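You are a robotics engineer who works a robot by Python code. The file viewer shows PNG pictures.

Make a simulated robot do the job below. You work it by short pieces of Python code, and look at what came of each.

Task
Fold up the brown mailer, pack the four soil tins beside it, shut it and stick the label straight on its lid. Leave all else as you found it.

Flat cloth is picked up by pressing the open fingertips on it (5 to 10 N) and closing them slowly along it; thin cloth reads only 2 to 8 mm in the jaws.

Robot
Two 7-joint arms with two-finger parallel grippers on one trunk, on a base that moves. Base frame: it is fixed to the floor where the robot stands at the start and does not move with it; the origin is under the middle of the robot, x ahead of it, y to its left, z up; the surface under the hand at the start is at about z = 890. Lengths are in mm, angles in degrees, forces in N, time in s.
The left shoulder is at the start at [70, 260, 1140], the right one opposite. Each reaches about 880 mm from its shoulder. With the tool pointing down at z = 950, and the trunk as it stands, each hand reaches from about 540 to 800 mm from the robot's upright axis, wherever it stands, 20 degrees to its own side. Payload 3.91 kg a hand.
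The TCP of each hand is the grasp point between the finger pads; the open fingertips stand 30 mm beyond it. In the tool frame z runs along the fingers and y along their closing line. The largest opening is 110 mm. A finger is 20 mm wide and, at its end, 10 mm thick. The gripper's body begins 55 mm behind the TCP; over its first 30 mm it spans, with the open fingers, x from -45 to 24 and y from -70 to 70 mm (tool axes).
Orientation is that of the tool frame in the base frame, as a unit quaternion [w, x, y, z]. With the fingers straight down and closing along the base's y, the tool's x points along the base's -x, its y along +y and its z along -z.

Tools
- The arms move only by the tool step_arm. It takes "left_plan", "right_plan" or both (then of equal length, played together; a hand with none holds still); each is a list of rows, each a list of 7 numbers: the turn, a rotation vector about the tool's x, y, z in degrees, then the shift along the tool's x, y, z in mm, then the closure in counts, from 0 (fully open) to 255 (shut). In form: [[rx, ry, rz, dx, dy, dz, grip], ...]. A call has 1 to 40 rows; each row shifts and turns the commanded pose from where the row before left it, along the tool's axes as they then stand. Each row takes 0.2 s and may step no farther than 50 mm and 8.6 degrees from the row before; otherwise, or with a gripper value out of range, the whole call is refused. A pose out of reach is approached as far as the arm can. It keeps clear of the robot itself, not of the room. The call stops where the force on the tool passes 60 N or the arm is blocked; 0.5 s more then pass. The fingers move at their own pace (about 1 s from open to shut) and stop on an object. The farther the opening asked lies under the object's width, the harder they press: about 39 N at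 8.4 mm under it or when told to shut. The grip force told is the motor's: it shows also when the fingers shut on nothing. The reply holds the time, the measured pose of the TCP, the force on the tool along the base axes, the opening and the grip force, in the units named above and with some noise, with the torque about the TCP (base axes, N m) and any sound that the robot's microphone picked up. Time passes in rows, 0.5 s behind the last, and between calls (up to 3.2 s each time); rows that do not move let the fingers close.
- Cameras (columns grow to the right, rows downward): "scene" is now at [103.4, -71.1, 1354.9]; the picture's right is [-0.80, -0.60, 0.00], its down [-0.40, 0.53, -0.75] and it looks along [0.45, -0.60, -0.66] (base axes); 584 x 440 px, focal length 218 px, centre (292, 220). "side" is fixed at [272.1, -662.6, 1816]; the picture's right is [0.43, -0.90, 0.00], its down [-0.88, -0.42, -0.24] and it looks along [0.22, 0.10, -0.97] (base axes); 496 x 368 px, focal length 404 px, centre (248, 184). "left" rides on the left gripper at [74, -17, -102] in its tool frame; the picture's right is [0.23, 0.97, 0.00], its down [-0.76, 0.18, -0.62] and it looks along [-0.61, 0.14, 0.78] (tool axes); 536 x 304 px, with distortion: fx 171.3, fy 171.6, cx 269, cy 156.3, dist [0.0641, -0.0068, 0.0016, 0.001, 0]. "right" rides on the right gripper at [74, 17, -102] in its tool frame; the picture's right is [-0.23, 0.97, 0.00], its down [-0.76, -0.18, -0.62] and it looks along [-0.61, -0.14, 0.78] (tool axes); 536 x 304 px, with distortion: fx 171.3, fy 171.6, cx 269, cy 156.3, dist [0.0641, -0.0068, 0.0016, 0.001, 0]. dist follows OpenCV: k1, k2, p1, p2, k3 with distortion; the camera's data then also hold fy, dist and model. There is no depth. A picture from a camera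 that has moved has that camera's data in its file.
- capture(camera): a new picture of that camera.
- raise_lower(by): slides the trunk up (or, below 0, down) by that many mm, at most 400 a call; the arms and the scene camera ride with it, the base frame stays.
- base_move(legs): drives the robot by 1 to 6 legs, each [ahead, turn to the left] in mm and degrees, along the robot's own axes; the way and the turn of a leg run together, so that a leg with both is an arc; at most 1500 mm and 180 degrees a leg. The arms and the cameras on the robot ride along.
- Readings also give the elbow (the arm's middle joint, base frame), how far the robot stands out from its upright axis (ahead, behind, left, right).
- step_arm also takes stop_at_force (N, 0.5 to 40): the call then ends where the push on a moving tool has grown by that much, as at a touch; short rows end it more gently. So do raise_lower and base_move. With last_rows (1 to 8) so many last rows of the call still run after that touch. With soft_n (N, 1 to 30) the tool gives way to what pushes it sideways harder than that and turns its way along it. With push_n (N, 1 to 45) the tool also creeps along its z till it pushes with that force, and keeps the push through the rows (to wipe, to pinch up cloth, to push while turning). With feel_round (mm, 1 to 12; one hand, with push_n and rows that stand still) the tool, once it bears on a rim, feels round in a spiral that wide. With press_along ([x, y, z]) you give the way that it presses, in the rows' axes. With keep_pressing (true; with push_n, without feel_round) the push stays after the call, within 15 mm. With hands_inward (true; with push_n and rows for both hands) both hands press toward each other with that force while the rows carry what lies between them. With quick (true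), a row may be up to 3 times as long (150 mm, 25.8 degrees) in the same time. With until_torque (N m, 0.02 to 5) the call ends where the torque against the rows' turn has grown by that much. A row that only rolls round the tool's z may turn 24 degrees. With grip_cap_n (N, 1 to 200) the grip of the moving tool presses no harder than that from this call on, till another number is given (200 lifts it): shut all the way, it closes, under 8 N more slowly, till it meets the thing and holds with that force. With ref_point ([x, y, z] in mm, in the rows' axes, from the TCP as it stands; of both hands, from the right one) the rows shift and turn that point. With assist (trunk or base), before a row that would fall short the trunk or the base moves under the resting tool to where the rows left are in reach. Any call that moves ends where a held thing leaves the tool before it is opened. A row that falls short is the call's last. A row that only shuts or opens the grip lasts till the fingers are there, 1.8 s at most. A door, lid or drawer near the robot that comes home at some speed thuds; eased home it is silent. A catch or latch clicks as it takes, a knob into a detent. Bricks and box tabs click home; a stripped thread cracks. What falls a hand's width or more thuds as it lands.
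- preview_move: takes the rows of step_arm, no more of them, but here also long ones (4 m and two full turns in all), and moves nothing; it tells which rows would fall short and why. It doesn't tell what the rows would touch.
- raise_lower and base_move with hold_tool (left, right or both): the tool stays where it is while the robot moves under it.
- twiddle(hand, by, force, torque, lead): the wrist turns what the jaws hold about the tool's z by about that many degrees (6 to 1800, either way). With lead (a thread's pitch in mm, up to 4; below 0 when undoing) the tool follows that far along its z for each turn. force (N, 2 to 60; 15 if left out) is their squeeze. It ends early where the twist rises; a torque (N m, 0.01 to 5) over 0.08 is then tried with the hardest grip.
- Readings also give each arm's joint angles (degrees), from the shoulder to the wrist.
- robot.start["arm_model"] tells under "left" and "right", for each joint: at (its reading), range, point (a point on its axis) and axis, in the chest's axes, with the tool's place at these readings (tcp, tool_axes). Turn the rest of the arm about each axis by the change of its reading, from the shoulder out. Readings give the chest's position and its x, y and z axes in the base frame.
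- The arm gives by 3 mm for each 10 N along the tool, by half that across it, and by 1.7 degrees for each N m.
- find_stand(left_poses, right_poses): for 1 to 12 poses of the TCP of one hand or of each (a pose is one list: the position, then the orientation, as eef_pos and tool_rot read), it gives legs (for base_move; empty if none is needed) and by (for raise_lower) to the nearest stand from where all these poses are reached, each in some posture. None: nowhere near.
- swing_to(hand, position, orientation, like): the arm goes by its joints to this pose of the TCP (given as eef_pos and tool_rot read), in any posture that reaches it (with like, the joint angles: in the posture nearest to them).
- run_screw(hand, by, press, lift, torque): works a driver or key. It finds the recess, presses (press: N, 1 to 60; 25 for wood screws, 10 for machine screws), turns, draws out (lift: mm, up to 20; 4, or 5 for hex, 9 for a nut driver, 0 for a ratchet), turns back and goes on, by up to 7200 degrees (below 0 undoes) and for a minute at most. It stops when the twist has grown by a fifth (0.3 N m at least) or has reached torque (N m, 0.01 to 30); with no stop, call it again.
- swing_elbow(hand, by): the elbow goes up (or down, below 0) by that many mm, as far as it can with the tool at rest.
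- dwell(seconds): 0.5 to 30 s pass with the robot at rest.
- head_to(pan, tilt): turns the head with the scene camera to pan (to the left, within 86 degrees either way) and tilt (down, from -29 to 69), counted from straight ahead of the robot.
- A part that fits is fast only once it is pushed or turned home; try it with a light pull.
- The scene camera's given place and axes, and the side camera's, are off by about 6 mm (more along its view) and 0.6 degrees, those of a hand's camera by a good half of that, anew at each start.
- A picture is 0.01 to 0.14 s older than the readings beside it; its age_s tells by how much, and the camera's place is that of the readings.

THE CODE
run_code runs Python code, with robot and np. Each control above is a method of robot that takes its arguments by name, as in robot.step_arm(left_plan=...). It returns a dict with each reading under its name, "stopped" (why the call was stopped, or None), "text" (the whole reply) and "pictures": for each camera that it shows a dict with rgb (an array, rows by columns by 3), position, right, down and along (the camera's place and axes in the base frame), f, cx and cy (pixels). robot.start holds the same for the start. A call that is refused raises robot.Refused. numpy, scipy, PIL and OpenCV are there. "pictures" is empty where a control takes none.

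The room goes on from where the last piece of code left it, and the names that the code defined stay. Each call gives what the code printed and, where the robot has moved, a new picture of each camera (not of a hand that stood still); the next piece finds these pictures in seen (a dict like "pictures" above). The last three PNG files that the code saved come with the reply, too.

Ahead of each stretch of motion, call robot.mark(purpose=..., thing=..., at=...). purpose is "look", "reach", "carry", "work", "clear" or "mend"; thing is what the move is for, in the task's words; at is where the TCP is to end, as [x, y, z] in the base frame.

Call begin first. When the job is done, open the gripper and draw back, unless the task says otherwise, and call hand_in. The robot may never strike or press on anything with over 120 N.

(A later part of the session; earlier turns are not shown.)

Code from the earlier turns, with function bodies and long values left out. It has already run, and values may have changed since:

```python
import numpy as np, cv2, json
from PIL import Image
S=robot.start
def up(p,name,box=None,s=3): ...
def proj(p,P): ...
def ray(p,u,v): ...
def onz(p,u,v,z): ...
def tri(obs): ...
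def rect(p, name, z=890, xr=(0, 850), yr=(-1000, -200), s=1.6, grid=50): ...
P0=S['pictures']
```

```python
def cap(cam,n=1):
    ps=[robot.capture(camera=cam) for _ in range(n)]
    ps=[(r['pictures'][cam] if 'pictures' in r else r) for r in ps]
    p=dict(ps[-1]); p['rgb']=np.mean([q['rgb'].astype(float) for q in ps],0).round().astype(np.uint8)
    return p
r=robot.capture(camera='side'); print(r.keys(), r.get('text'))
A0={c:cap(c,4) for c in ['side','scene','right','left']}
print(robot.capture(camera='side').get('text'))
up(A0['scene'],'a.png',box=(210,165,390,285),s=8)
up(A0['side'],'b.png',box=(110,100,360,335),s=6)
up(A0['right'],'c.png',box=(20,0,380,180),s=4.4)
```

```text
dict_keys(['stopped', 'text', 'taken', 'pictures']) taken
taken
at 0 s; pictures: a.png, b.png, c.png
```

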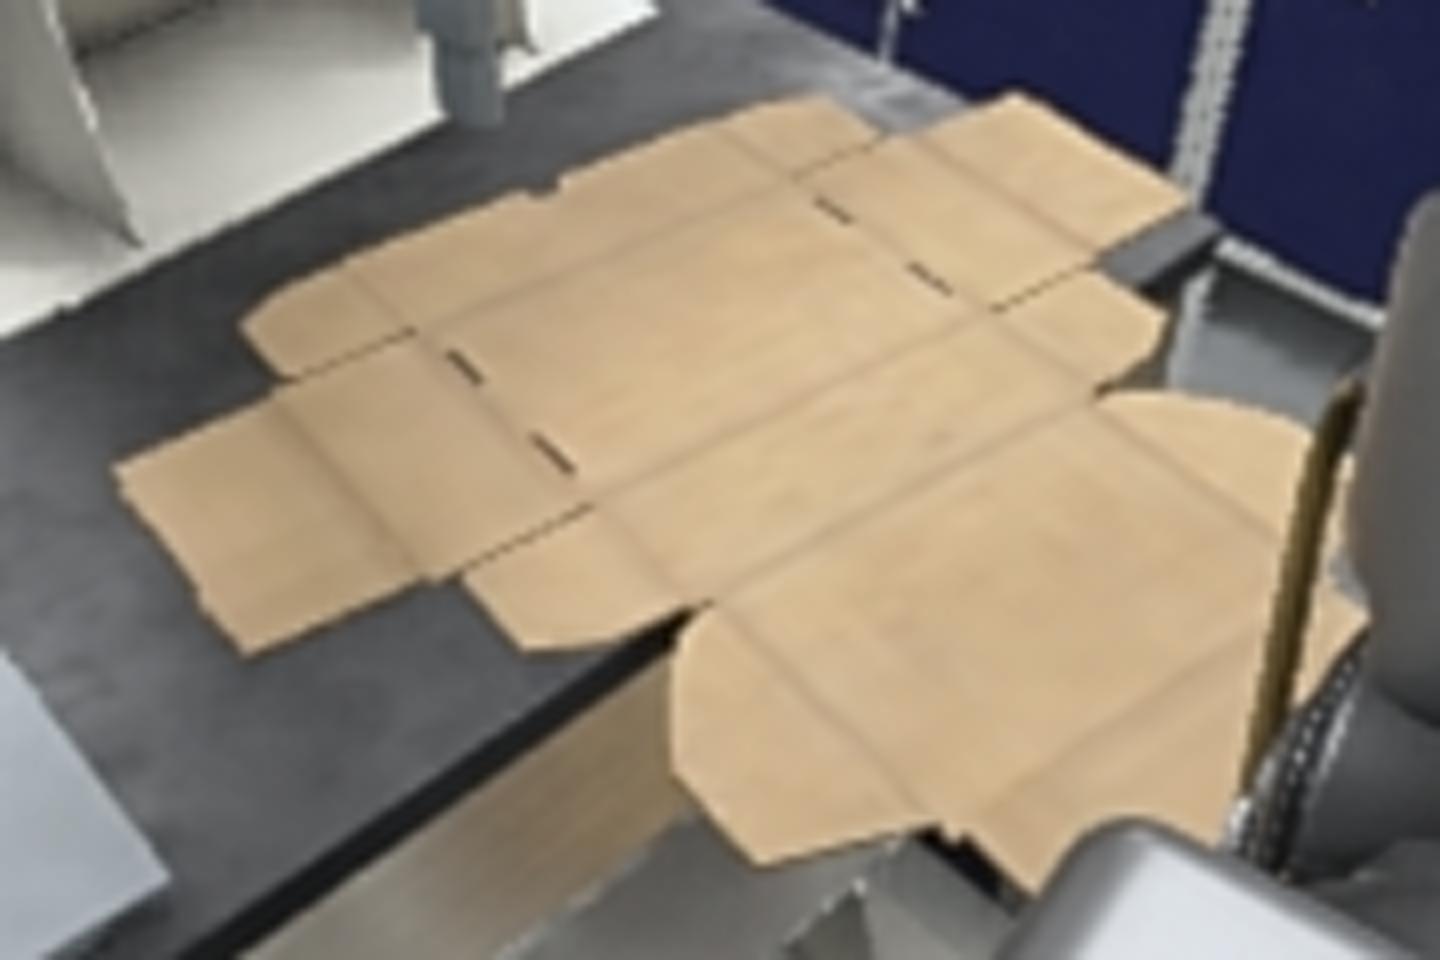

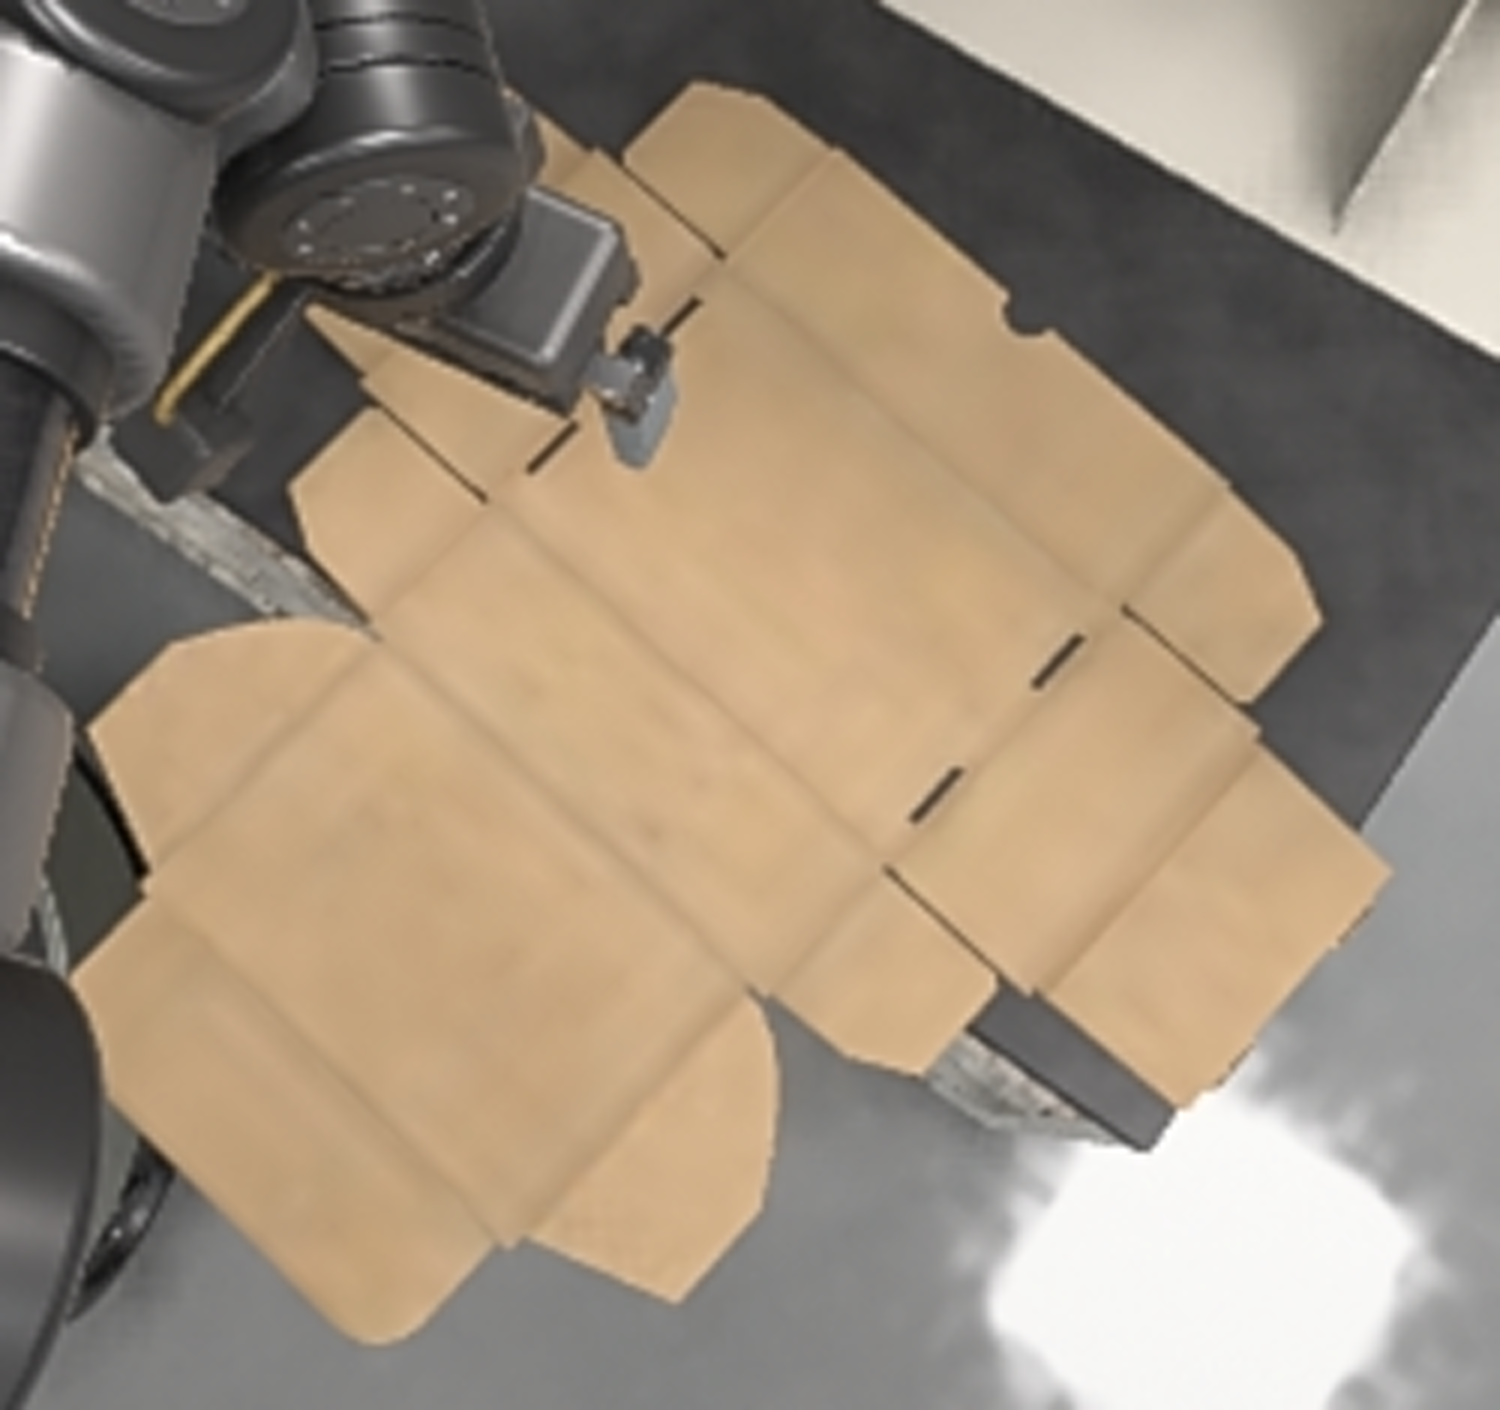

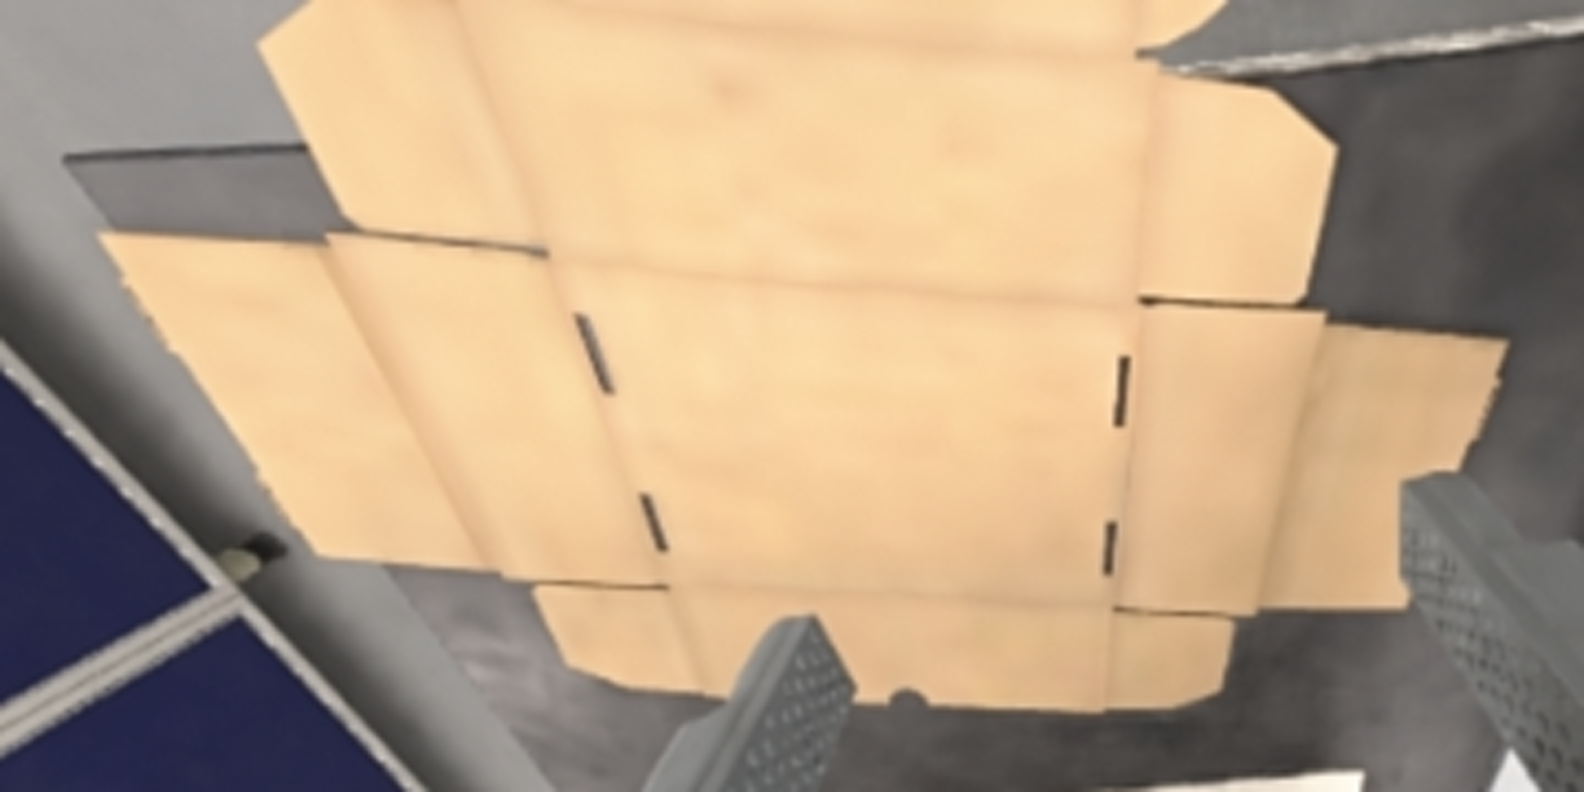

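```python
from scipy.optimize import least_squares
from scipy.spatial.transform import Rotation as Rot
Z={'side':(110,100,6),'scene':(210,165,8),'right':(20,0,4.4)}
pts={
'FL':dict(side=(722,257),scene=(414,331),right=(1116,608)),
'FR':dict(side=(1123,607),scene=(793,179),right=(667,587)),
'BL':dict(side=(487,500),scene=(593,506),right=(1141,299)),
'BR':dict(side=(887,868),scene=(991,311),right=(547,254)),
'sL1':dict(side=(530,471),scene=(574,471),right=(1124,356)),
'sL2':dict(side=(698,300),scene=(449,351),right=(1108,575)),
'sR1':dict(side=(914,821),scene=(950,295),right=(580,314)),
'sR2':dict(side=(1081,637),scene=(817,199),right=(664,550)),
'eFL1':dict(side=(696,81),scene=(241,325),right=(1222,689)),
'eFL2':dict(side=(760,96),scene=(268,298),right=(1175,708)),
'eFR1':dict(side=(1322,620),scene=(820,95),right=(567,664)),
'eFR2':dict(side=(1297,556),scene=(768,101),right=(622,687)),
'iRF':dict(side=(1391,872),scene=(1018,92),right=(317,556)),
'iRB':dict(side=(1184,1109),scene=(1192,198),right=(99,232)),
'iLB':dict(scene=(248,657),right=(1508,342)),
'iLF':dict(scene=(110,468),right=(1408,607)),
'eBL':dict(side=(289,488),scene=(526,650),right=(1337,148)),
'eBR':dict(side=(921,1073),scene=(1166,320),right=(257,45)),
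'oLB':dict(side=(361,381),scene=(433,583),right=(1326,312)),
'oRB':dict(side=(1030,995),scene=(1090,266),right=(326,233)),
'oLF':dict(side=(596,148),scene=(272,386),right=(1256,614)),
'oRF':dict(side=(1259,731),scene=(893,137),right=(503,577)),
'dL':dict(side=(89,728),scene=(763,866)),
'tab':dict(side=(1146,1152),scene=(1222,232),right=(63,158)),
'fTL':dict(side=(838,149),scene=(345,259),right=(1105,712)),
'fTR':dict(side=(1228,486),scene=(718,123),right=(703,694)),
'lidFL':dict(side=(140,886),scene=(945,840)),
'lidBL':dict(side=(381,639),scene=(712,603),right=(1136,54)),
'lidBR':dict(side=(748,987),scene=(1096,395)),
}
obs={k:{c:(Z[c][0]+a/Z[c][2],Z[c][1]+b/Z[c][2]) for c,(a,b) in v.items()} for k,v in pts.items()}
def adj(p,x):
    q=dict(p);R=Rot.from_rotvec(np.radians(x[3:6])).as_matrix()
    q['position']=np.array(p['position'])+x[:3]
    for k in('right','down','along'):q[k]=R@np.array(p[k])
    return q
names=list(obs);cams=['side','scene','right']
X0=np.array([tri([(A0[c],*uv) for c,uv in obs[k].items()])[0] for k in names])
def res(x):
    C={c:adj(A0[c],x[6*i:6*i+6]) for i,c in enumerate(cams)};X=x[18:].reshape(-1,3);r=[]
    for k,P in zip(names,X):
        for c,uv in obs[k].items(): r+=list((proj(C[c],P)[0]-uv)/0.35)
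    for i,c in enumerate(cams):
        s=0.55 if c=='right' else 1
        r+=list(x[6*i:6*i+3]/(4*s))+list(x[6*i+3:6*i+6]/(0.4*s))
    zs=[X[names.index(k),2] for k in['FL','FR','BL','BR','sL1','sL2','sR1','sR2']]
    r+=list((np.array(zs)-np.mean(zs))/0.3)
    return np.array(r)
sol=least_squares(res,np.r_[np.zeros(18),X0.ravel()])
print(sol.x[:18].reshape(3,6).round(2),np.sqrt(np.mean(sol.fun**2)))
X=dict(zip(names,sol.x[18:].reshape(-1,3)))
c0=np.mean([X[k] for k in['FL','FR','BL','BR']],0)
ey=X['FL']+X['BL']-X['FR']-X['BR'];ey[2]=0;ey/=np.linalg.norm(ey);ex=np.cross(ey,[0,0,1])
print(c0,np.degrees(np.arctan2(ex[1],ex[0])))
for k in names: d=X[k]-c0;print(k,X[k].round(1),np.round([d@ex,d@ey,d[2]],1))
```

```text
[[-0.01  1.03 -0.09 -0.1  -0.24  0.37]
 [ 4.08  1.94  3.86 -0.48 -0.01  0.57]
 [-1.23 -0.9  -1.14  0.14 -0.03 -0.17]] 0.6993478490087988
[ 458.10500389 -563.77818993  901.46914145] -16.461726123991188
FL [ 552.8 -481.6  901.5] [ 67.5 105.6   0. ]
FR [ 492.8 -684.1  901.5] [  67.4 -105.6   -0. ]
BL [ 423.1 -443.9  901.5] [-67.5 105.   -0. ]
BR [ 363.7 -645.5  901.5] [ -67.4 -105.1    0. ]
sL1 [ 440.9 -454.   901.5] [-47.6 100.4   0. ]
sL2 [ 533.  -481.2  901.5] [ 48.4 100.4   0. ]
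sR1 [ 383.  -647.   901.5] [ -48.4 -101.1    0. ]
sR2 [ 475.  -674.5  901.5] [  47.6 -101.4    0. ]
eFL1 [ 615.6 -438.3  901.2] [115.5 165.   -0.3]
eFL2 [ 623.8 -463.9  898.3] [130.6 142.7  -3.1]
eFR1 [ 521.2 -754.7  903.7] [ 114.6 -165.3    2.3]
eFR2 [ 539.7 -736.5  904.4] [ 127.2 -142.5    3. ]
iRF [ 444.3 -815.5  905. ] [  58.1 -245.4    3.5]
iRB [ 330.5 -780.6  903.9] [ -60.9 -244.1    2.4]
iLB [ 472.2 -310.8  898.8] [-58.2 246.6  -2.7]
iLF [ 585.5 -344.3  901.1] [ 60.  246.6  -0.4]
eBL [ 395.3 -372.5  900.1] [-114.4  165.7   -1.4]
eBR [ 300.8 -689.3  902.2] [-115.3 -164.9    0.7]
oLB [ 444.6 -377.   899.5] [-65.9 175.3  -2. ]
oRB [ 344.2 -713.3  899.7] [ -66.8 -175.7   -1.7]
oLF [ 571.  -416.   903.7] [ 66.4 173.7   2.3]
oRF [ 471.8 -750.3  902.1] [  66.  -175.     0.6]
dL [ 278.  -349.4  899.2] [-233.5  154.5   -2.3]
tab [ 311.4 -775.4  898.5] [ -80.8 -244.5   -3. ]
fTL [ 615.7 -502.3  900.9] [133.7 103.6  -0.5]
fTR [ 553.4 -701.7  903.1] [ 130.5 -105.2    1.6]
lidFL [ 236.1 -395.3  897. ] [-260.6   98.7   -4.4]
lidBL [ 357.2 -432.6  898.7] [-133.9   97.2   -2.8]
lidBR [ 300.2 -618.4  905.5] [-136.   -97.1    4. ]
at 0 s; pictures: none, as the robot has not moved
```

```python
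import time
rect(A0['side'],'a.png',z=0,xr=(-700,1500),yr=(-2000,700),s=0.5,grid=200)
rect(A0['scene'],'b.png',z=0,xr=(-1200,1500),yr=(-2600,700),s=0.42,grid=200)
a=cv2.resize(A0['right']['rgb'][90:230,130:440],None,fx=5,fy=5,interpolation=cv2.INTER_CUBIC)
b=cv2.resize(A0['left']['rgb'][80:220,100:410],None,fx=5,fy=5,interpolation=cv2.INTER_CUBIC)
Image.fromarray(np.vstack([a,b])).save('c.png')
AM=S['arm_model']
def fk(h,q):
    m=AM[h];R=np.eye(3);t=np.zeros(3);P=[];Ax=[]
    for i in range(7):
        p=np.array(m['point'][i]);a=np.array(m['axis'][i]);a=a/np.linalg.norm(a)
        P.append(R@p+t);Ax.append(R@a)
        Ri=Rot.from_rotvec(a*np.radians(q[i]-m['at'][i])).as_matrix()
        t=R@(p-Ri@p)+t;R=R@Ri
    return R@np.array(m['tcp'])+t,R@np.array(m['tool_axes']).T,np.array(P),np.array(Ax)
for h in('left','right'):
    p,R,P,Ax=fk(h,[0]*7);print(h,p.round(),R.round(2),P.round(),Ax.round(2))
```

```text
left [  70.  260. -878.] [[-1.  0.  0.]
 [ 0.  1. -0.]
 [-0. -0. -1.]] [[  70.  188.    0.]
 [  70.  260.   -0.]
 [  70.  260. -114.]
 [ 101.  260. -378.]
 [  70.  260. -611.]
 [  70.  260. -688.]
 [  70.  260. -743.]] [[ 0. -1.  0.]
 [ 1.  0.  0.]
 [-0.  0.  1.]
 [-0. -1.  0.]
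 [ 1.  0.  0.]
 [-0. -1.  0.]
 [-0.  0.  1.]]
right [  70. -260. -878.] [[-1.  0.  0.]
 [ 0.  1. -0.]
 [-0. -0. -1.]] [[  70. -188.    0.]
 [  70. -260.    0.]
 [  70. -260. -113.]
 [ 101. -260. -378.]
 [  70. -260. -610.]
 [  70. -260. -688.]
 [  70. -260. -743.]] [[ 0. -1.  0.]
 [-1.  0. -0.]
 [ 0. -0. -1.]
 [-0. -1.  0.]
 [-1.  0. -0.]
 [-0. -1.  0.]
 [ 0. -0. -1.]]
at 0 s; pictures: a.png, b.png, c.png
```

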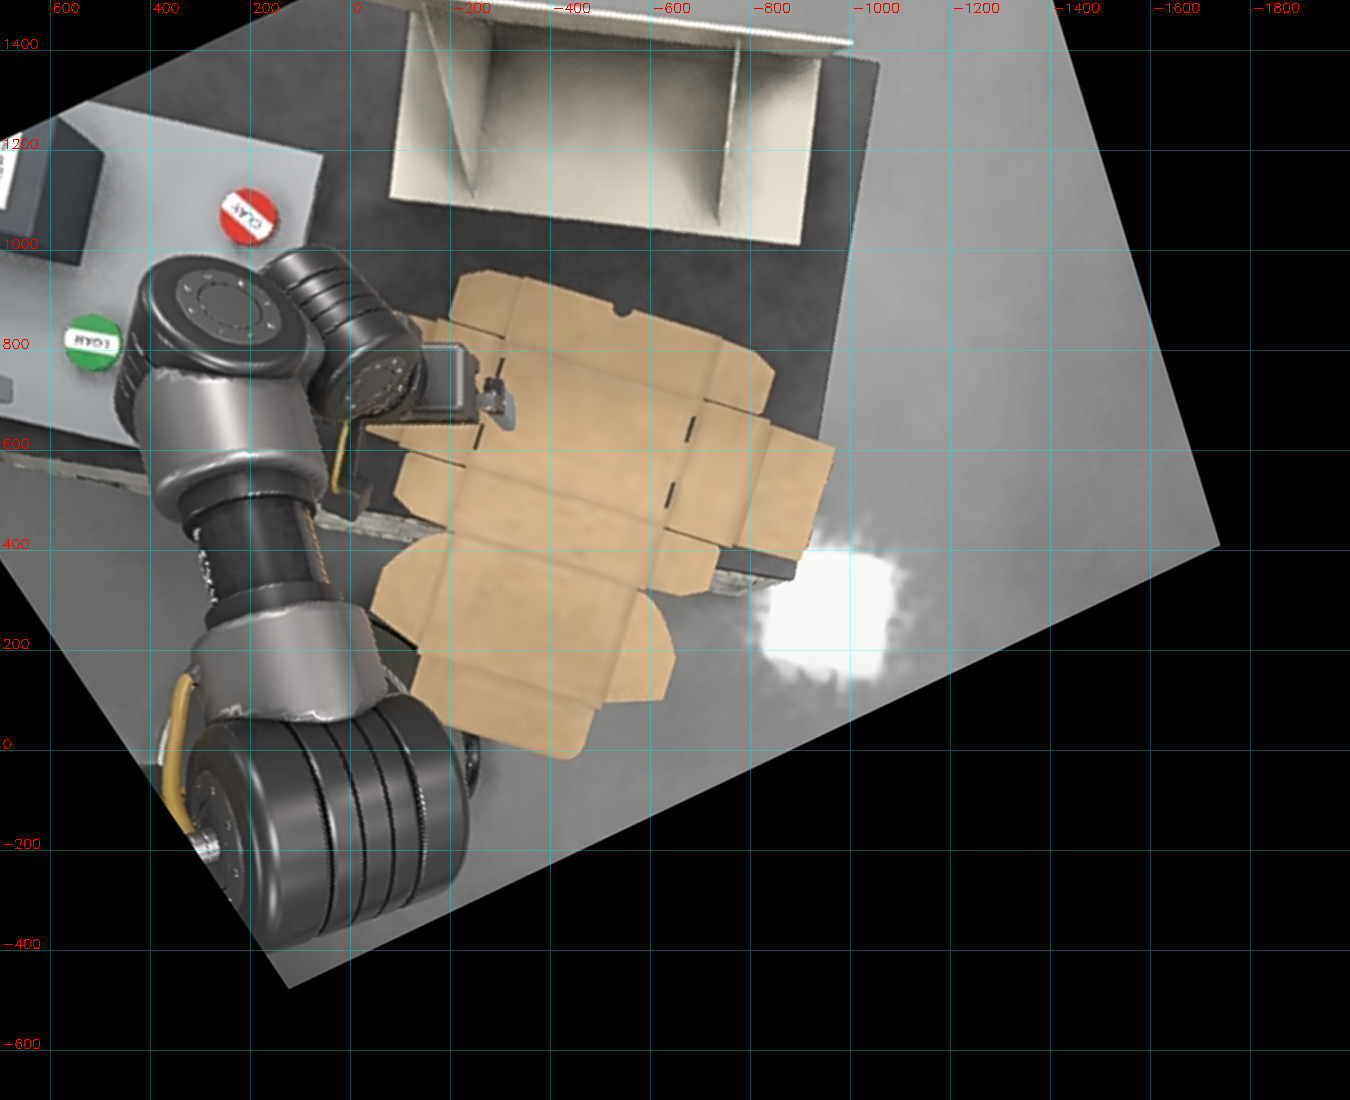

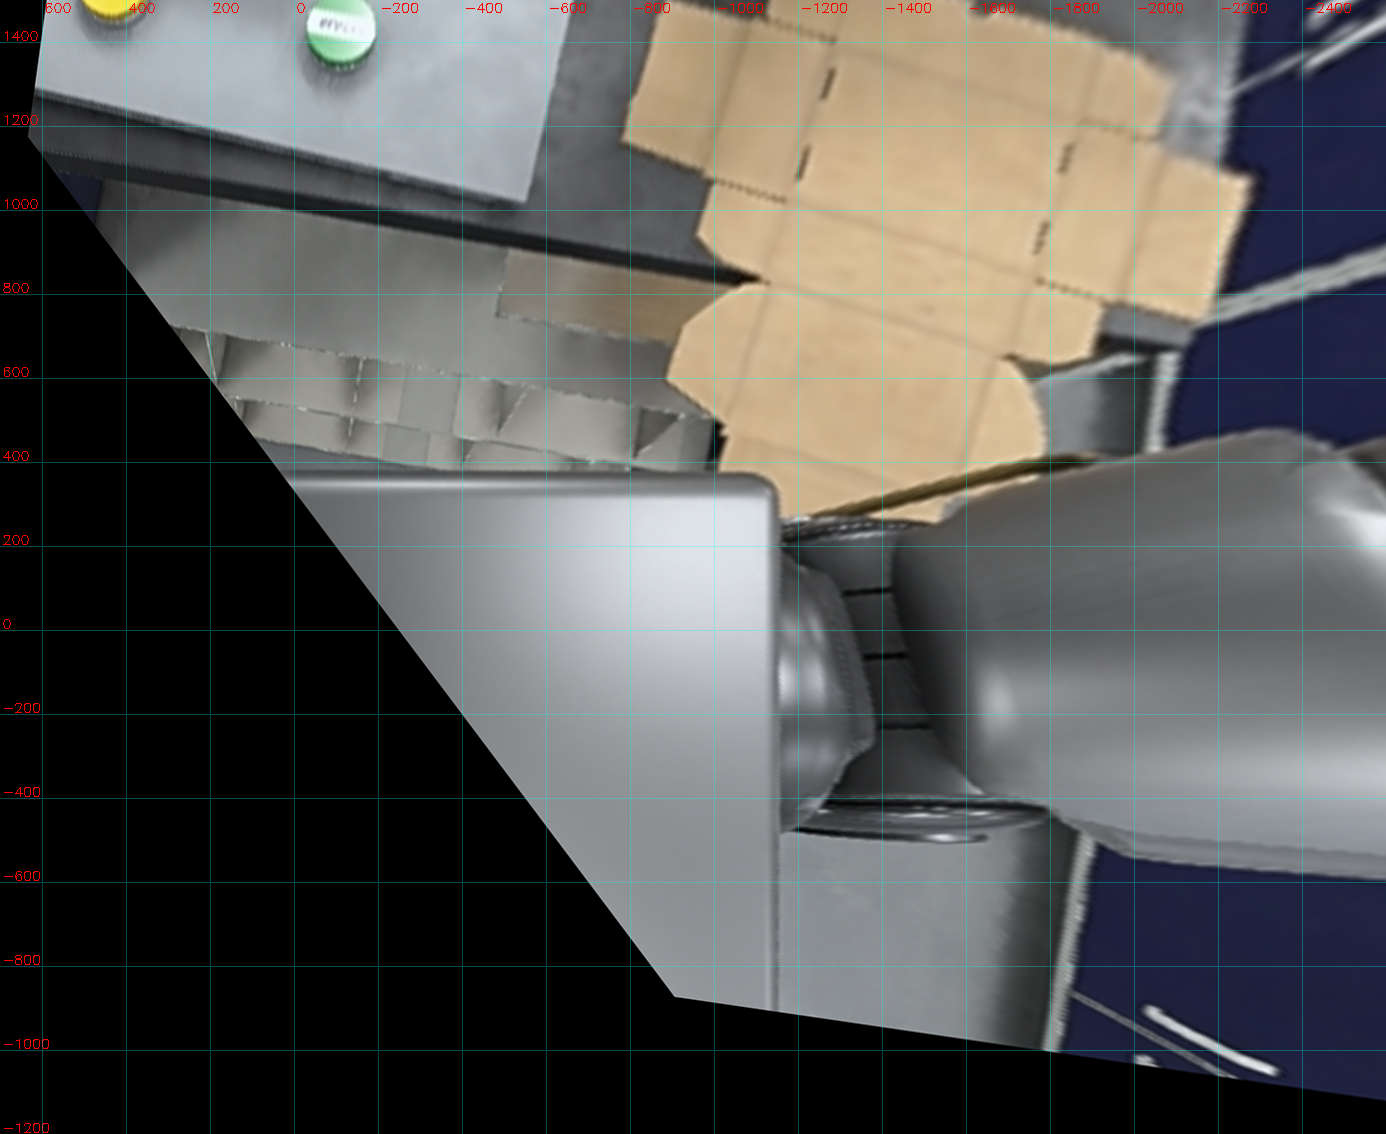

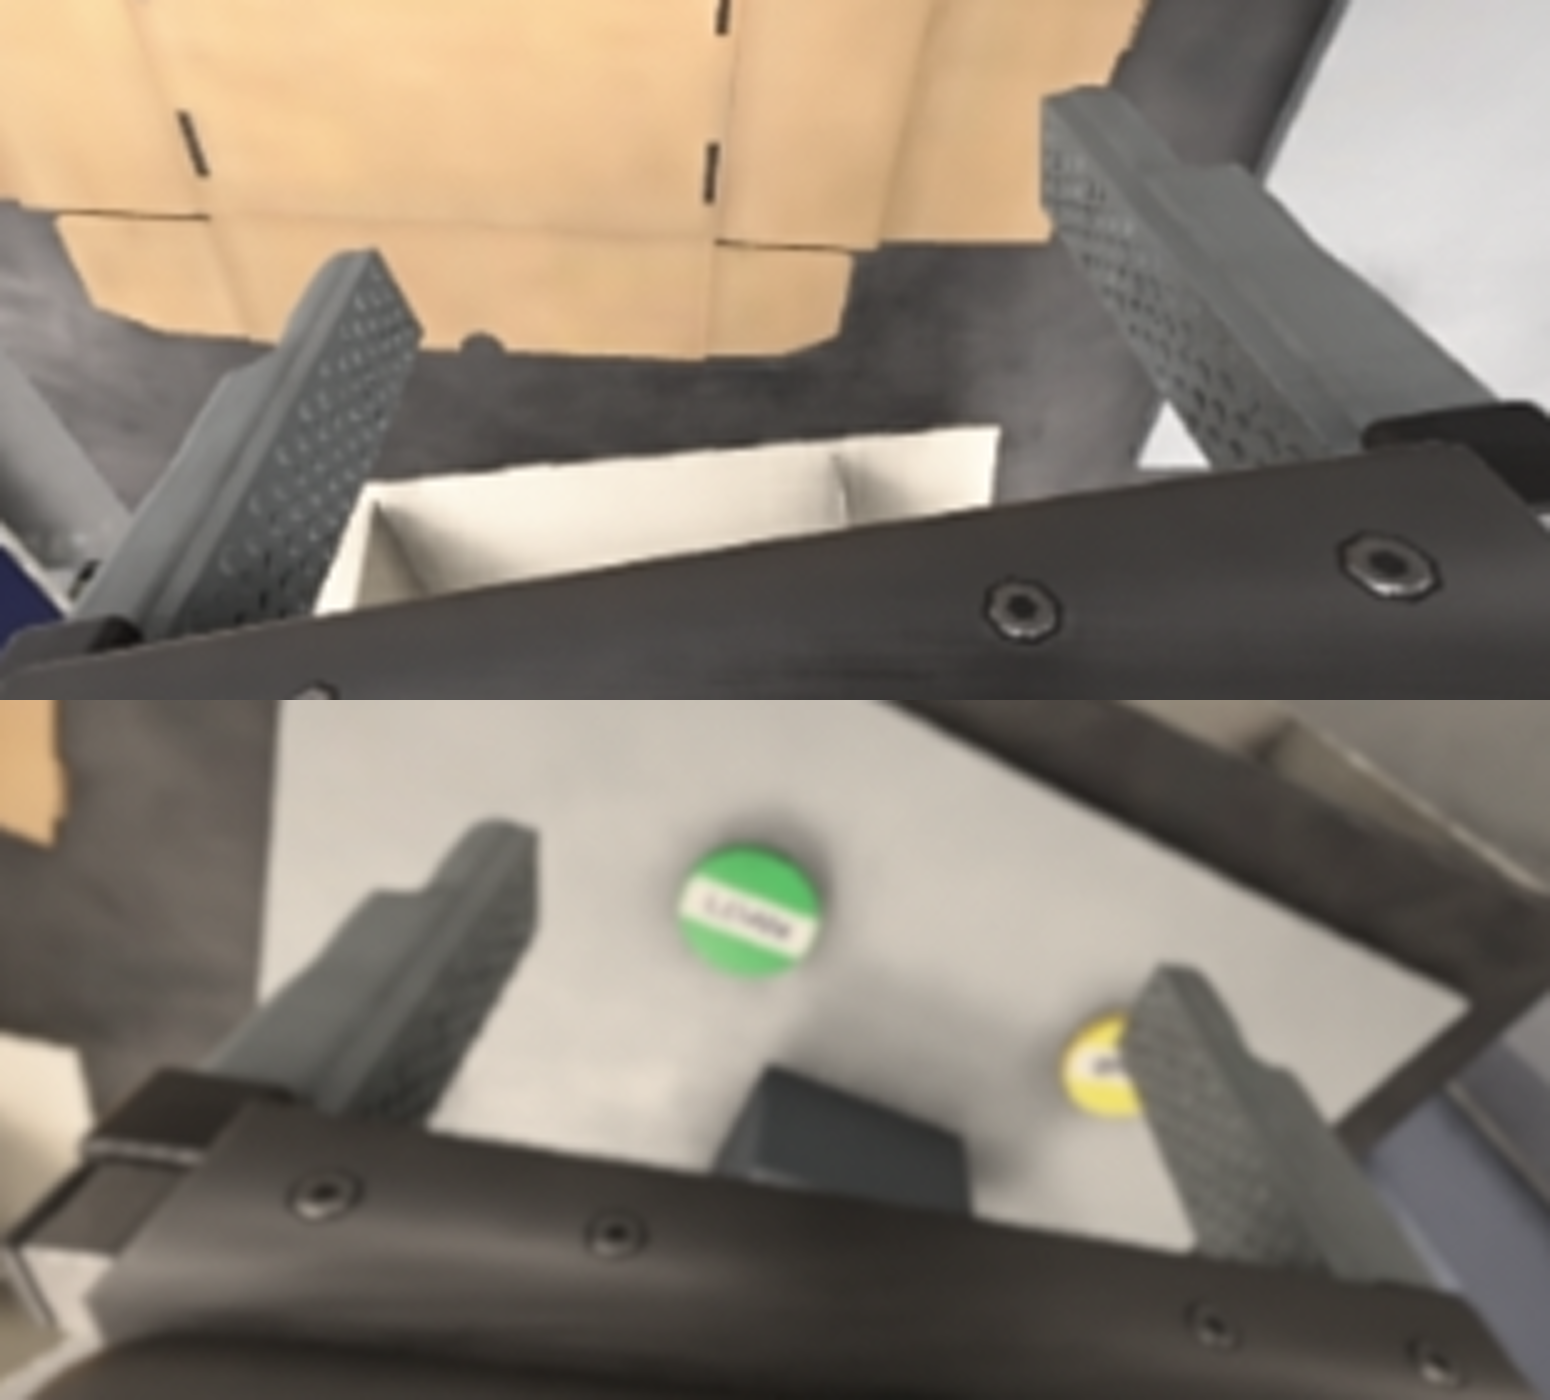

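```python
def rv(ax,deg): 
    ax=np.array(ax,float);return Rot.from_rotvec(ax/np.linalg.norm(ax)*np.radians(deg)).as_matrix()
def unit(v): v=np.array(v,float);return v/np.linalg.norm(v)
def Rzx(z,x):
    z=unit(z);x=np.array(x,float);x=unit(x-z*(x@z));return np.stack([x,np.cross(z,x),z],1)
def Rzy(z,y):
    z=unit(z);y=np.array(y,float);y=unit(y-z*(y@z));return np.stack([np.cross(y,z),y,z],1)
_K={}
for h in('left','right'):
    m=AM[h];_K[h]=(np.array(m['point']),np.array([unit(a) for a in m['axis']]),np.array(m['at']),np.array(m['tcp']),Rot.from_matrix(np.array(m['tool_axes']).T).as_matrix(),np.array(m['range']))
def _rod(a,t):
    K=np.array([[0,-a[2],a[1]],[a[2],0,-a[0]],[-a[1],a[0],0]]);return np.eye(3)+np.sin(t)*K+(1-np.cos(t))*K@K
def fk(h,q):
    pt,ax,at,tcp,R0,_=_K[h];R=np.eye(3);t=np.zeros(3);P=[];Ax=[]
    for i in range(7):
        P.append(R@pt[i]+t);Ax.append(R@ax[i]);Ri=_rod(ax[i],np.radians(q[i]-at[i]));t=R@(pt[i]-Ri@pt[i])+t;R=R@Ri
    return R@tcp+t,R@R0,np.array(P),np.array(Ax)
def ik(h,p,R,q0,it=60,bias=0.0):
    lim=_K[h][5];q=np.array(q0,float);mid=lim.mean(1);half=(lim[:,1]-lim[:,0])/2
    for k in range(it):
        pp,RR,P,Ax=fk(h,q)
        e=np.r_[(p-pp)/300,Rot.from_matrix(R@RR.T).as_rotvec()]
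        J=np.vstack([np.cross(Ax,pp-P).T/300,Ax.T])
        Ji=J.T@np.linalg.inv(J@J.T+1e-4*np.eye(6));dq=Ji@e
        if bias and k<it-4:
            u=(q-mid)/half;dq+=(np.eye(7)-Ji@J)@(-bias*u**5)
        elif np.abs(e).max()<1e-4:break
        n=np.abs(dq).max()
        if n>0.35:dq*=0.35/n
        q=np.clip(q+np.degrees(dq),lim[:,0],lim[:,1])
    pp,RR,P,Ax=fk(h,q)
    err=np.linalg.norm(p-pp)+5*np.degrees(np.linalg.norm(Rot.from_matrix(R@RR.T).as_rotvec()))
    return q,err,np.min(np.minimum(q-lim[:,0],lim[:,1]-q)),P
def ikall(h,p,R,n=14,seed=0):
    rs=np.random.RandomState(seed);lim=_K[h][5];out=[]
    for i in range(n):
        q,e,m,P=ik(h,p,R,lim[:,0]+(lim[:,1]-lim[:,0])*(0.15+0.7*rs.rand(7)),it=45,bias=0.4)
        if e<1 and all(np.abs(q-o[0]).max()>25 for o in out):out.append((q,m,P))
    return sorted(out,key=lambda o:-o[1])
def tcp_of(tip,R,off=(0,0,30)): return np.array(tip,float)-R@np.array(off,float)
key={}
key['H']=('left',(10,70,2),Rzx((-0.25,-0.35,-1),(1,0,0)))
key['front0']=('right',(90,-50,0),Rzx((-0.04,0,-1),(0,-1,0)))
key['front1']=('right',(0,-50,45),Rzx((-0.04,0,-1),(0,-1,0)))
for sgn in(1,-1):
  for a in(0,60,115):
    Rr=rv((0,1,0),a);key['lid%d_%d'%(sgn,a)]=('right',np.array([-67,0,0])+Rr@np.array([-178,-85,0]),Rr@Rzy((0.55,0.83,0),(0,0,sgn)))
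key['side0']=('right',(20,-250,0),Rzx((0,0.6,-1),(1,0,0)))
key['side1']=('right',(10,-85,30),Rzx((0,0,-1),(1,0,0)))
key['side1b']=('right',(10,-85,30),Rzx((0,0,-1),(-1,0,0)))
t0=time.time()
for D,Hs in[(600,240),(600,380),(540,380)]:
    print('D',D,'shoulder above table',Hs)
    for k,(h,tip,R) in key.items():
        o=ikall(h,tcp_of(tip,R)+np.array([D,0,-Hs]),R,n=10)
        print(' ',k,[(q.round().astype(int).tolist(),round(m),(P[3]-[D,0,-Hs]).round().astype(int).tolist()) for q,m,P in o[:2]])
print(time.time()-t0)
```

```text
D 600 shoulder above table 240
  H [([104, 5, -120, 57, -64, 49, -34], 20, [-158, 268, 317])]
  front0 [([71, -18, 8, 36, -33, -113, -45], 2, [-178, -149, 152])]
  front1 [([114, -4, -123, 65, -69, 38, 69], 15, [-181, -207, 379])]
  lid1_0 [([12, 56, -69, 142, 18, -10, 117], 2, [-469, -559, 14])]
  lid1_60 [([83, 54, -64, 138, -47, -2, -110], 6, [-286, -550, 223])]
  lid1_115 [([103, 29, -99, 68, -47, 62, -98], 37, [-191, -414, 312])]
  lid-1_0 [([3, 53, -55, 142, 9, -10, -61], 2, [-499, -549, -4]), ([-17, 30, -10, 142, -33, -9, -54], 2, [-596, -444, -85])]
  lid-1_60 [([83, 54, -64, 138, -47, -2, 70], 6, [-286, -550, 224])]
  lid-1_115 [([102, 28, -96, 66, -51, 61, 79], 33, [-189, -411, 308])]
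  side0 [([99, 39, -105, 74, -62, 34, -47], 22, [-218, -472, 283])]
  side1 [([112, 2, -121, 70, -69, 31, -22], 15, [-174, -244, 370])]
  side1b [([109, 3, -114, 67, -77, 27, 154], 7, [-168, -248, 354])]
D 600 shoulder above table 380
  H [([88, 2, -118, 44, -63, 41, -44], 21, [-152, 245, 350]), ([87, -12, 145, 28, 79, 33, 71], 2, [-158, 200, 333])]
  front0 [([66, -15, -6, 21, -24, -90, -50], 8, [-183, -162, 262])]
  front1 [([96, -3, -117, 60, -70, 21, 65], 14, [-155, -212, 408])]
  lid1_0 [([1, 47, -63, 117, 14, 11, 113], 27, [-513, -520, 104])]
  lid1_60 [([68, 56, -81, 133, -28, -11, -136], 11, [-308, -556, 295]), ([50, 51, -54, 133, -46, -11, -136], 11, [-323, -540, 229])]
  lid1_115 [([89, 27, -100, 65, -44, 56, -108], 40, [-180, -407, 371])]
  lid-1_0 [([-22, 22, -11, 117, -36, 10, -77], 27, [-633, -399, 42]), ([0, 47, -62, 117, 13, 11, -67], 27, [-517, -519, 103])]
  lid-1_60 [([67, 56, -80, 133, -29, -11, 44], 11, [-309, -556, 294]), ([49, 51, -53, 133, -46, -11, 44], 11, [-323, -539, 227])]
  lid-1_115 [([88, 27, -97, 64, -49, 55, 69], 35, [-179, -404, 365])]
  side0 [([81, 36, -98, 64, -59, 26, -58], 25, [-209, -455, 324])]
  side1 [([94, 2, -115, 64, -69, 15, -27], 15, [-151, -247, 396])]
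  side1b [([91, 3, -106, 61, -76, 9, 149], 8, [-151, -251, 377])]
D 540 shoulder above table 380
  H [([87, 13, -107, 70, -62, 24, -32], 22, [-96, 318, 350])]
  front0 [([89, -10, -121, 39, -70, 25, 53], 13, [-103, -167, 357]), ([47, -15, -17, 60, 10, -111, -77], 4, [-185, -155, 152])]
  front1 [([98, 2, -115, 82, -68, 14, 80], 16, [-93, -248, 423])]
  lid1_0 [([-5, 50, -69, 122, 20, 13, 107], 22, [-481, -530, 114])]
  lid1_60 []
  lid1_115 [([84, 36, -90, 84, -47, 44, -103], 37, [-148, -459, 348])]
  lid-1_0 [([-32, 22, -9, 121, -36, 12, -82], 23, [-629, -398, 64]), ([-6, 49, -67, 122, 18, 13, -74], 22, [-487, -529, 112])]
  lid-1_60 [([65, 59, -83, 144, -27, -20, 45], 0, [-266, -568, 291])]
  lid-1_115 [([84, 36, -88, 84, -48, 44, 76], 36, [-148, -458, 345])]
  side0 [([78, 45, -93, 83, -58, 17, -51], 26, [-188, -506, 316])]
  side1 [([96, 7, -114, 84, -67, 9, -13], 17, [-92, -281, 410])]
  side1b [([92, 9, -106, 82, -75, 4, 164], 8, [-92, -289, 385])]
12.735867738723755
at 0 s; pictures: none, as the robot has not moved
```

```python
CAMADJ={'side':sol.x[0:6].copy()}
ST={}
def upd(r):
    for k,v in r.items():
        if k not in('pictures','text'):ST[k]=v
    return r
def show(r,hs=('left','right')):
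    upd(r);s='t=%.1f stop=%s'%(r['t'],r['stopped'])
    for h in hs:
        if h+'_eef_pos' in r: s+='\n %s pos %s F %s T %s w %.1f g %.1f q %s'%(h,np.round(r[h+'_eef_pos'],1),r[h+'_ft_force'],r.get(h+'_wrist_torque'),r[h+'_gripper_width'],r[h+'_gripper_force'],np.round(r[h+'_joint angles']).astype(int))
    print(s)
upd(S)
robot.mark(purpose='reach',thing='brown mailer',at=[470,-500,1255])
r=robot.raise_lower(by=140);upd(r)
r=robot.base_move(legs=[[0,-102],[372,0],[0,85.5]]);upd(r);print(r['text'])
r=robot.head_to(pan=0,tilt=50);upd(r);print(r['text'])
```

```text
t: 12.7
left_eef_pos: [334.9, -553.0, 1253.5]
left_tool_rot: [0.0, 0.15, 0.989, 0.001]
left_ft_force: [0.2, 0.1, -0.2]
left_wrist_torque: [-0.02, 0.0, -0.03]
left_gripper_width: 110.2
left_gripper_force: 0.0
left_joint angles: [141.2, -10.4, -117.3, 87.9, -52.0, 51.4, -166.2]
left_elbow: [264.7, -296.8, 1556.8]
right_eef_pos: [192.9, -932.5, 1251.8]
right_tool_rot: [0.001, 0.15, 0.989, -0.001]
right_ft_force: [-0.2, -0.1, 0.0]
right_wrist_torque: [-0.03, 0.0, 0.0]
right_gripper_width: 110.0
right_gripper_force: 0.1
right_joint angles: [-16.6, 138.7, 17.2, 107.6, -66.4, 41.3, 131.6]
right_elbow: [-54.1, -899.3, 1549.7]
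trunk travel left (down, up): [-790.0, 150.0]
robot x, y, heading: [-76.8, -362.2, -17.2]
stands out: [503.0, 284.0, 326.0, 586.0]
chest position: [-80.5, -362.4, 1278.8]
chest axes: [[0.9555, -0.2951, 0.0001], [0.2951, 0.9555, 0.0006], [-0.0003, -0.0006, 1.0]]
head pan, tilt: [-53.1, 41.3]
t: 14.3
left_eef_pos: [335.3, -553.0, 1253.5]
left_tool_rot: [0.0, 0.15, 0.989, 0.0]
left_ft_force: [0.3, -0.2, -0.5]
left_wrist_torque: [0.0, -0.01, 0.0]
left_gripper_width: 110.2
left_gripper_force: 0.1
left_joint angles: [141.2, -10.4, -117.3, 87.9, -52.0, 51.4, -166.2]
left_elbow: [264.7, -296.8, 1556.8]
right_eef_pos: [193.0, -932.3, 1251.9]
right_tool_rot: [0.001, 0.15, 0.989, -0.001]
right_ft_force: [-0.9, -0.2, -0.9]
right_wrist_torque: [-0.01, -0.03, 0.03]
right_gripper_width: 110.0
right_gripper_force: 0.0
right_joint angles: [-16.6, 138.6, 17.2, 107.6, -66.4, 41.3, 131.6]
right_elbow: [-55.6, -898.9, 1550.3]
trunk travel left (down, up): [-790.0, 150.0]
robot x, y, heading: [-76.8, -362.2, -17.2]
stands out: [503.0, 284.0, 326.0, 585.0]
chest position: [-80.0, -362.1, 1278.8]
chest axes: [[0.9552, -0.296, -0.0002], [0.296, 0.9552, 0.0002], [0.0001, -0.0003, 1.0]]
head pan, tilt: [0.0, 49.9]
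at 14 s; pictures: scene, right, left, side
```

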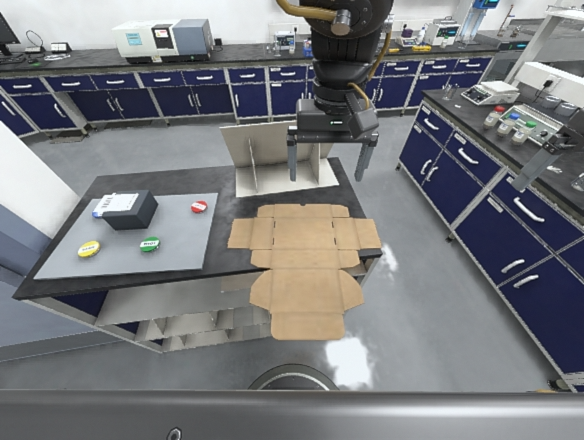

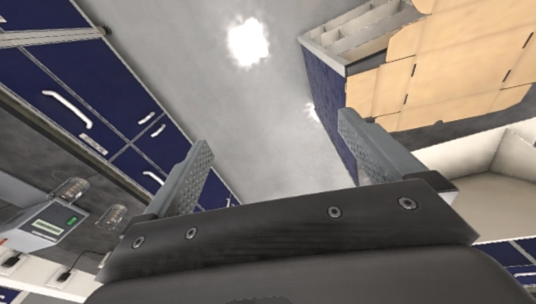

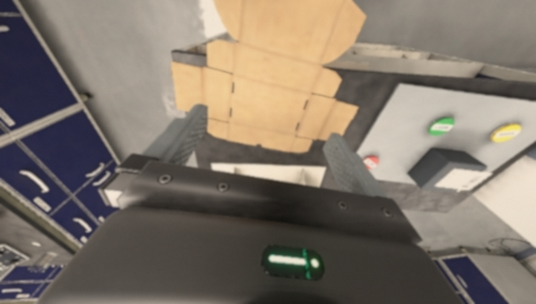

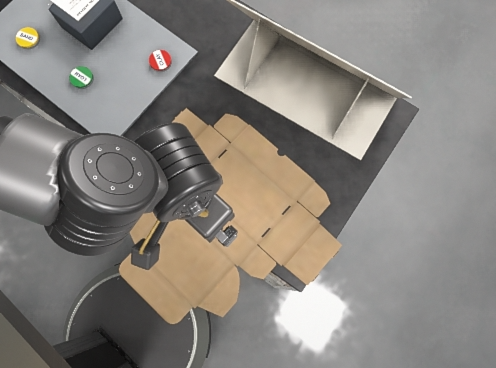

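```python
A1={c:cap(c,4) for c in ['side','scene','right','left']}
up(A1['scene'],'a.png',box=(210,190,400,350),s=8)
up(A1['left'],'b.png',box=(160,0,380,160),s=7)
up(A1['scene'],'c.png',box=(20,165,230,295),s=7)
```

```text
at 14 s; pictures: a.png, b.png, c.png
```

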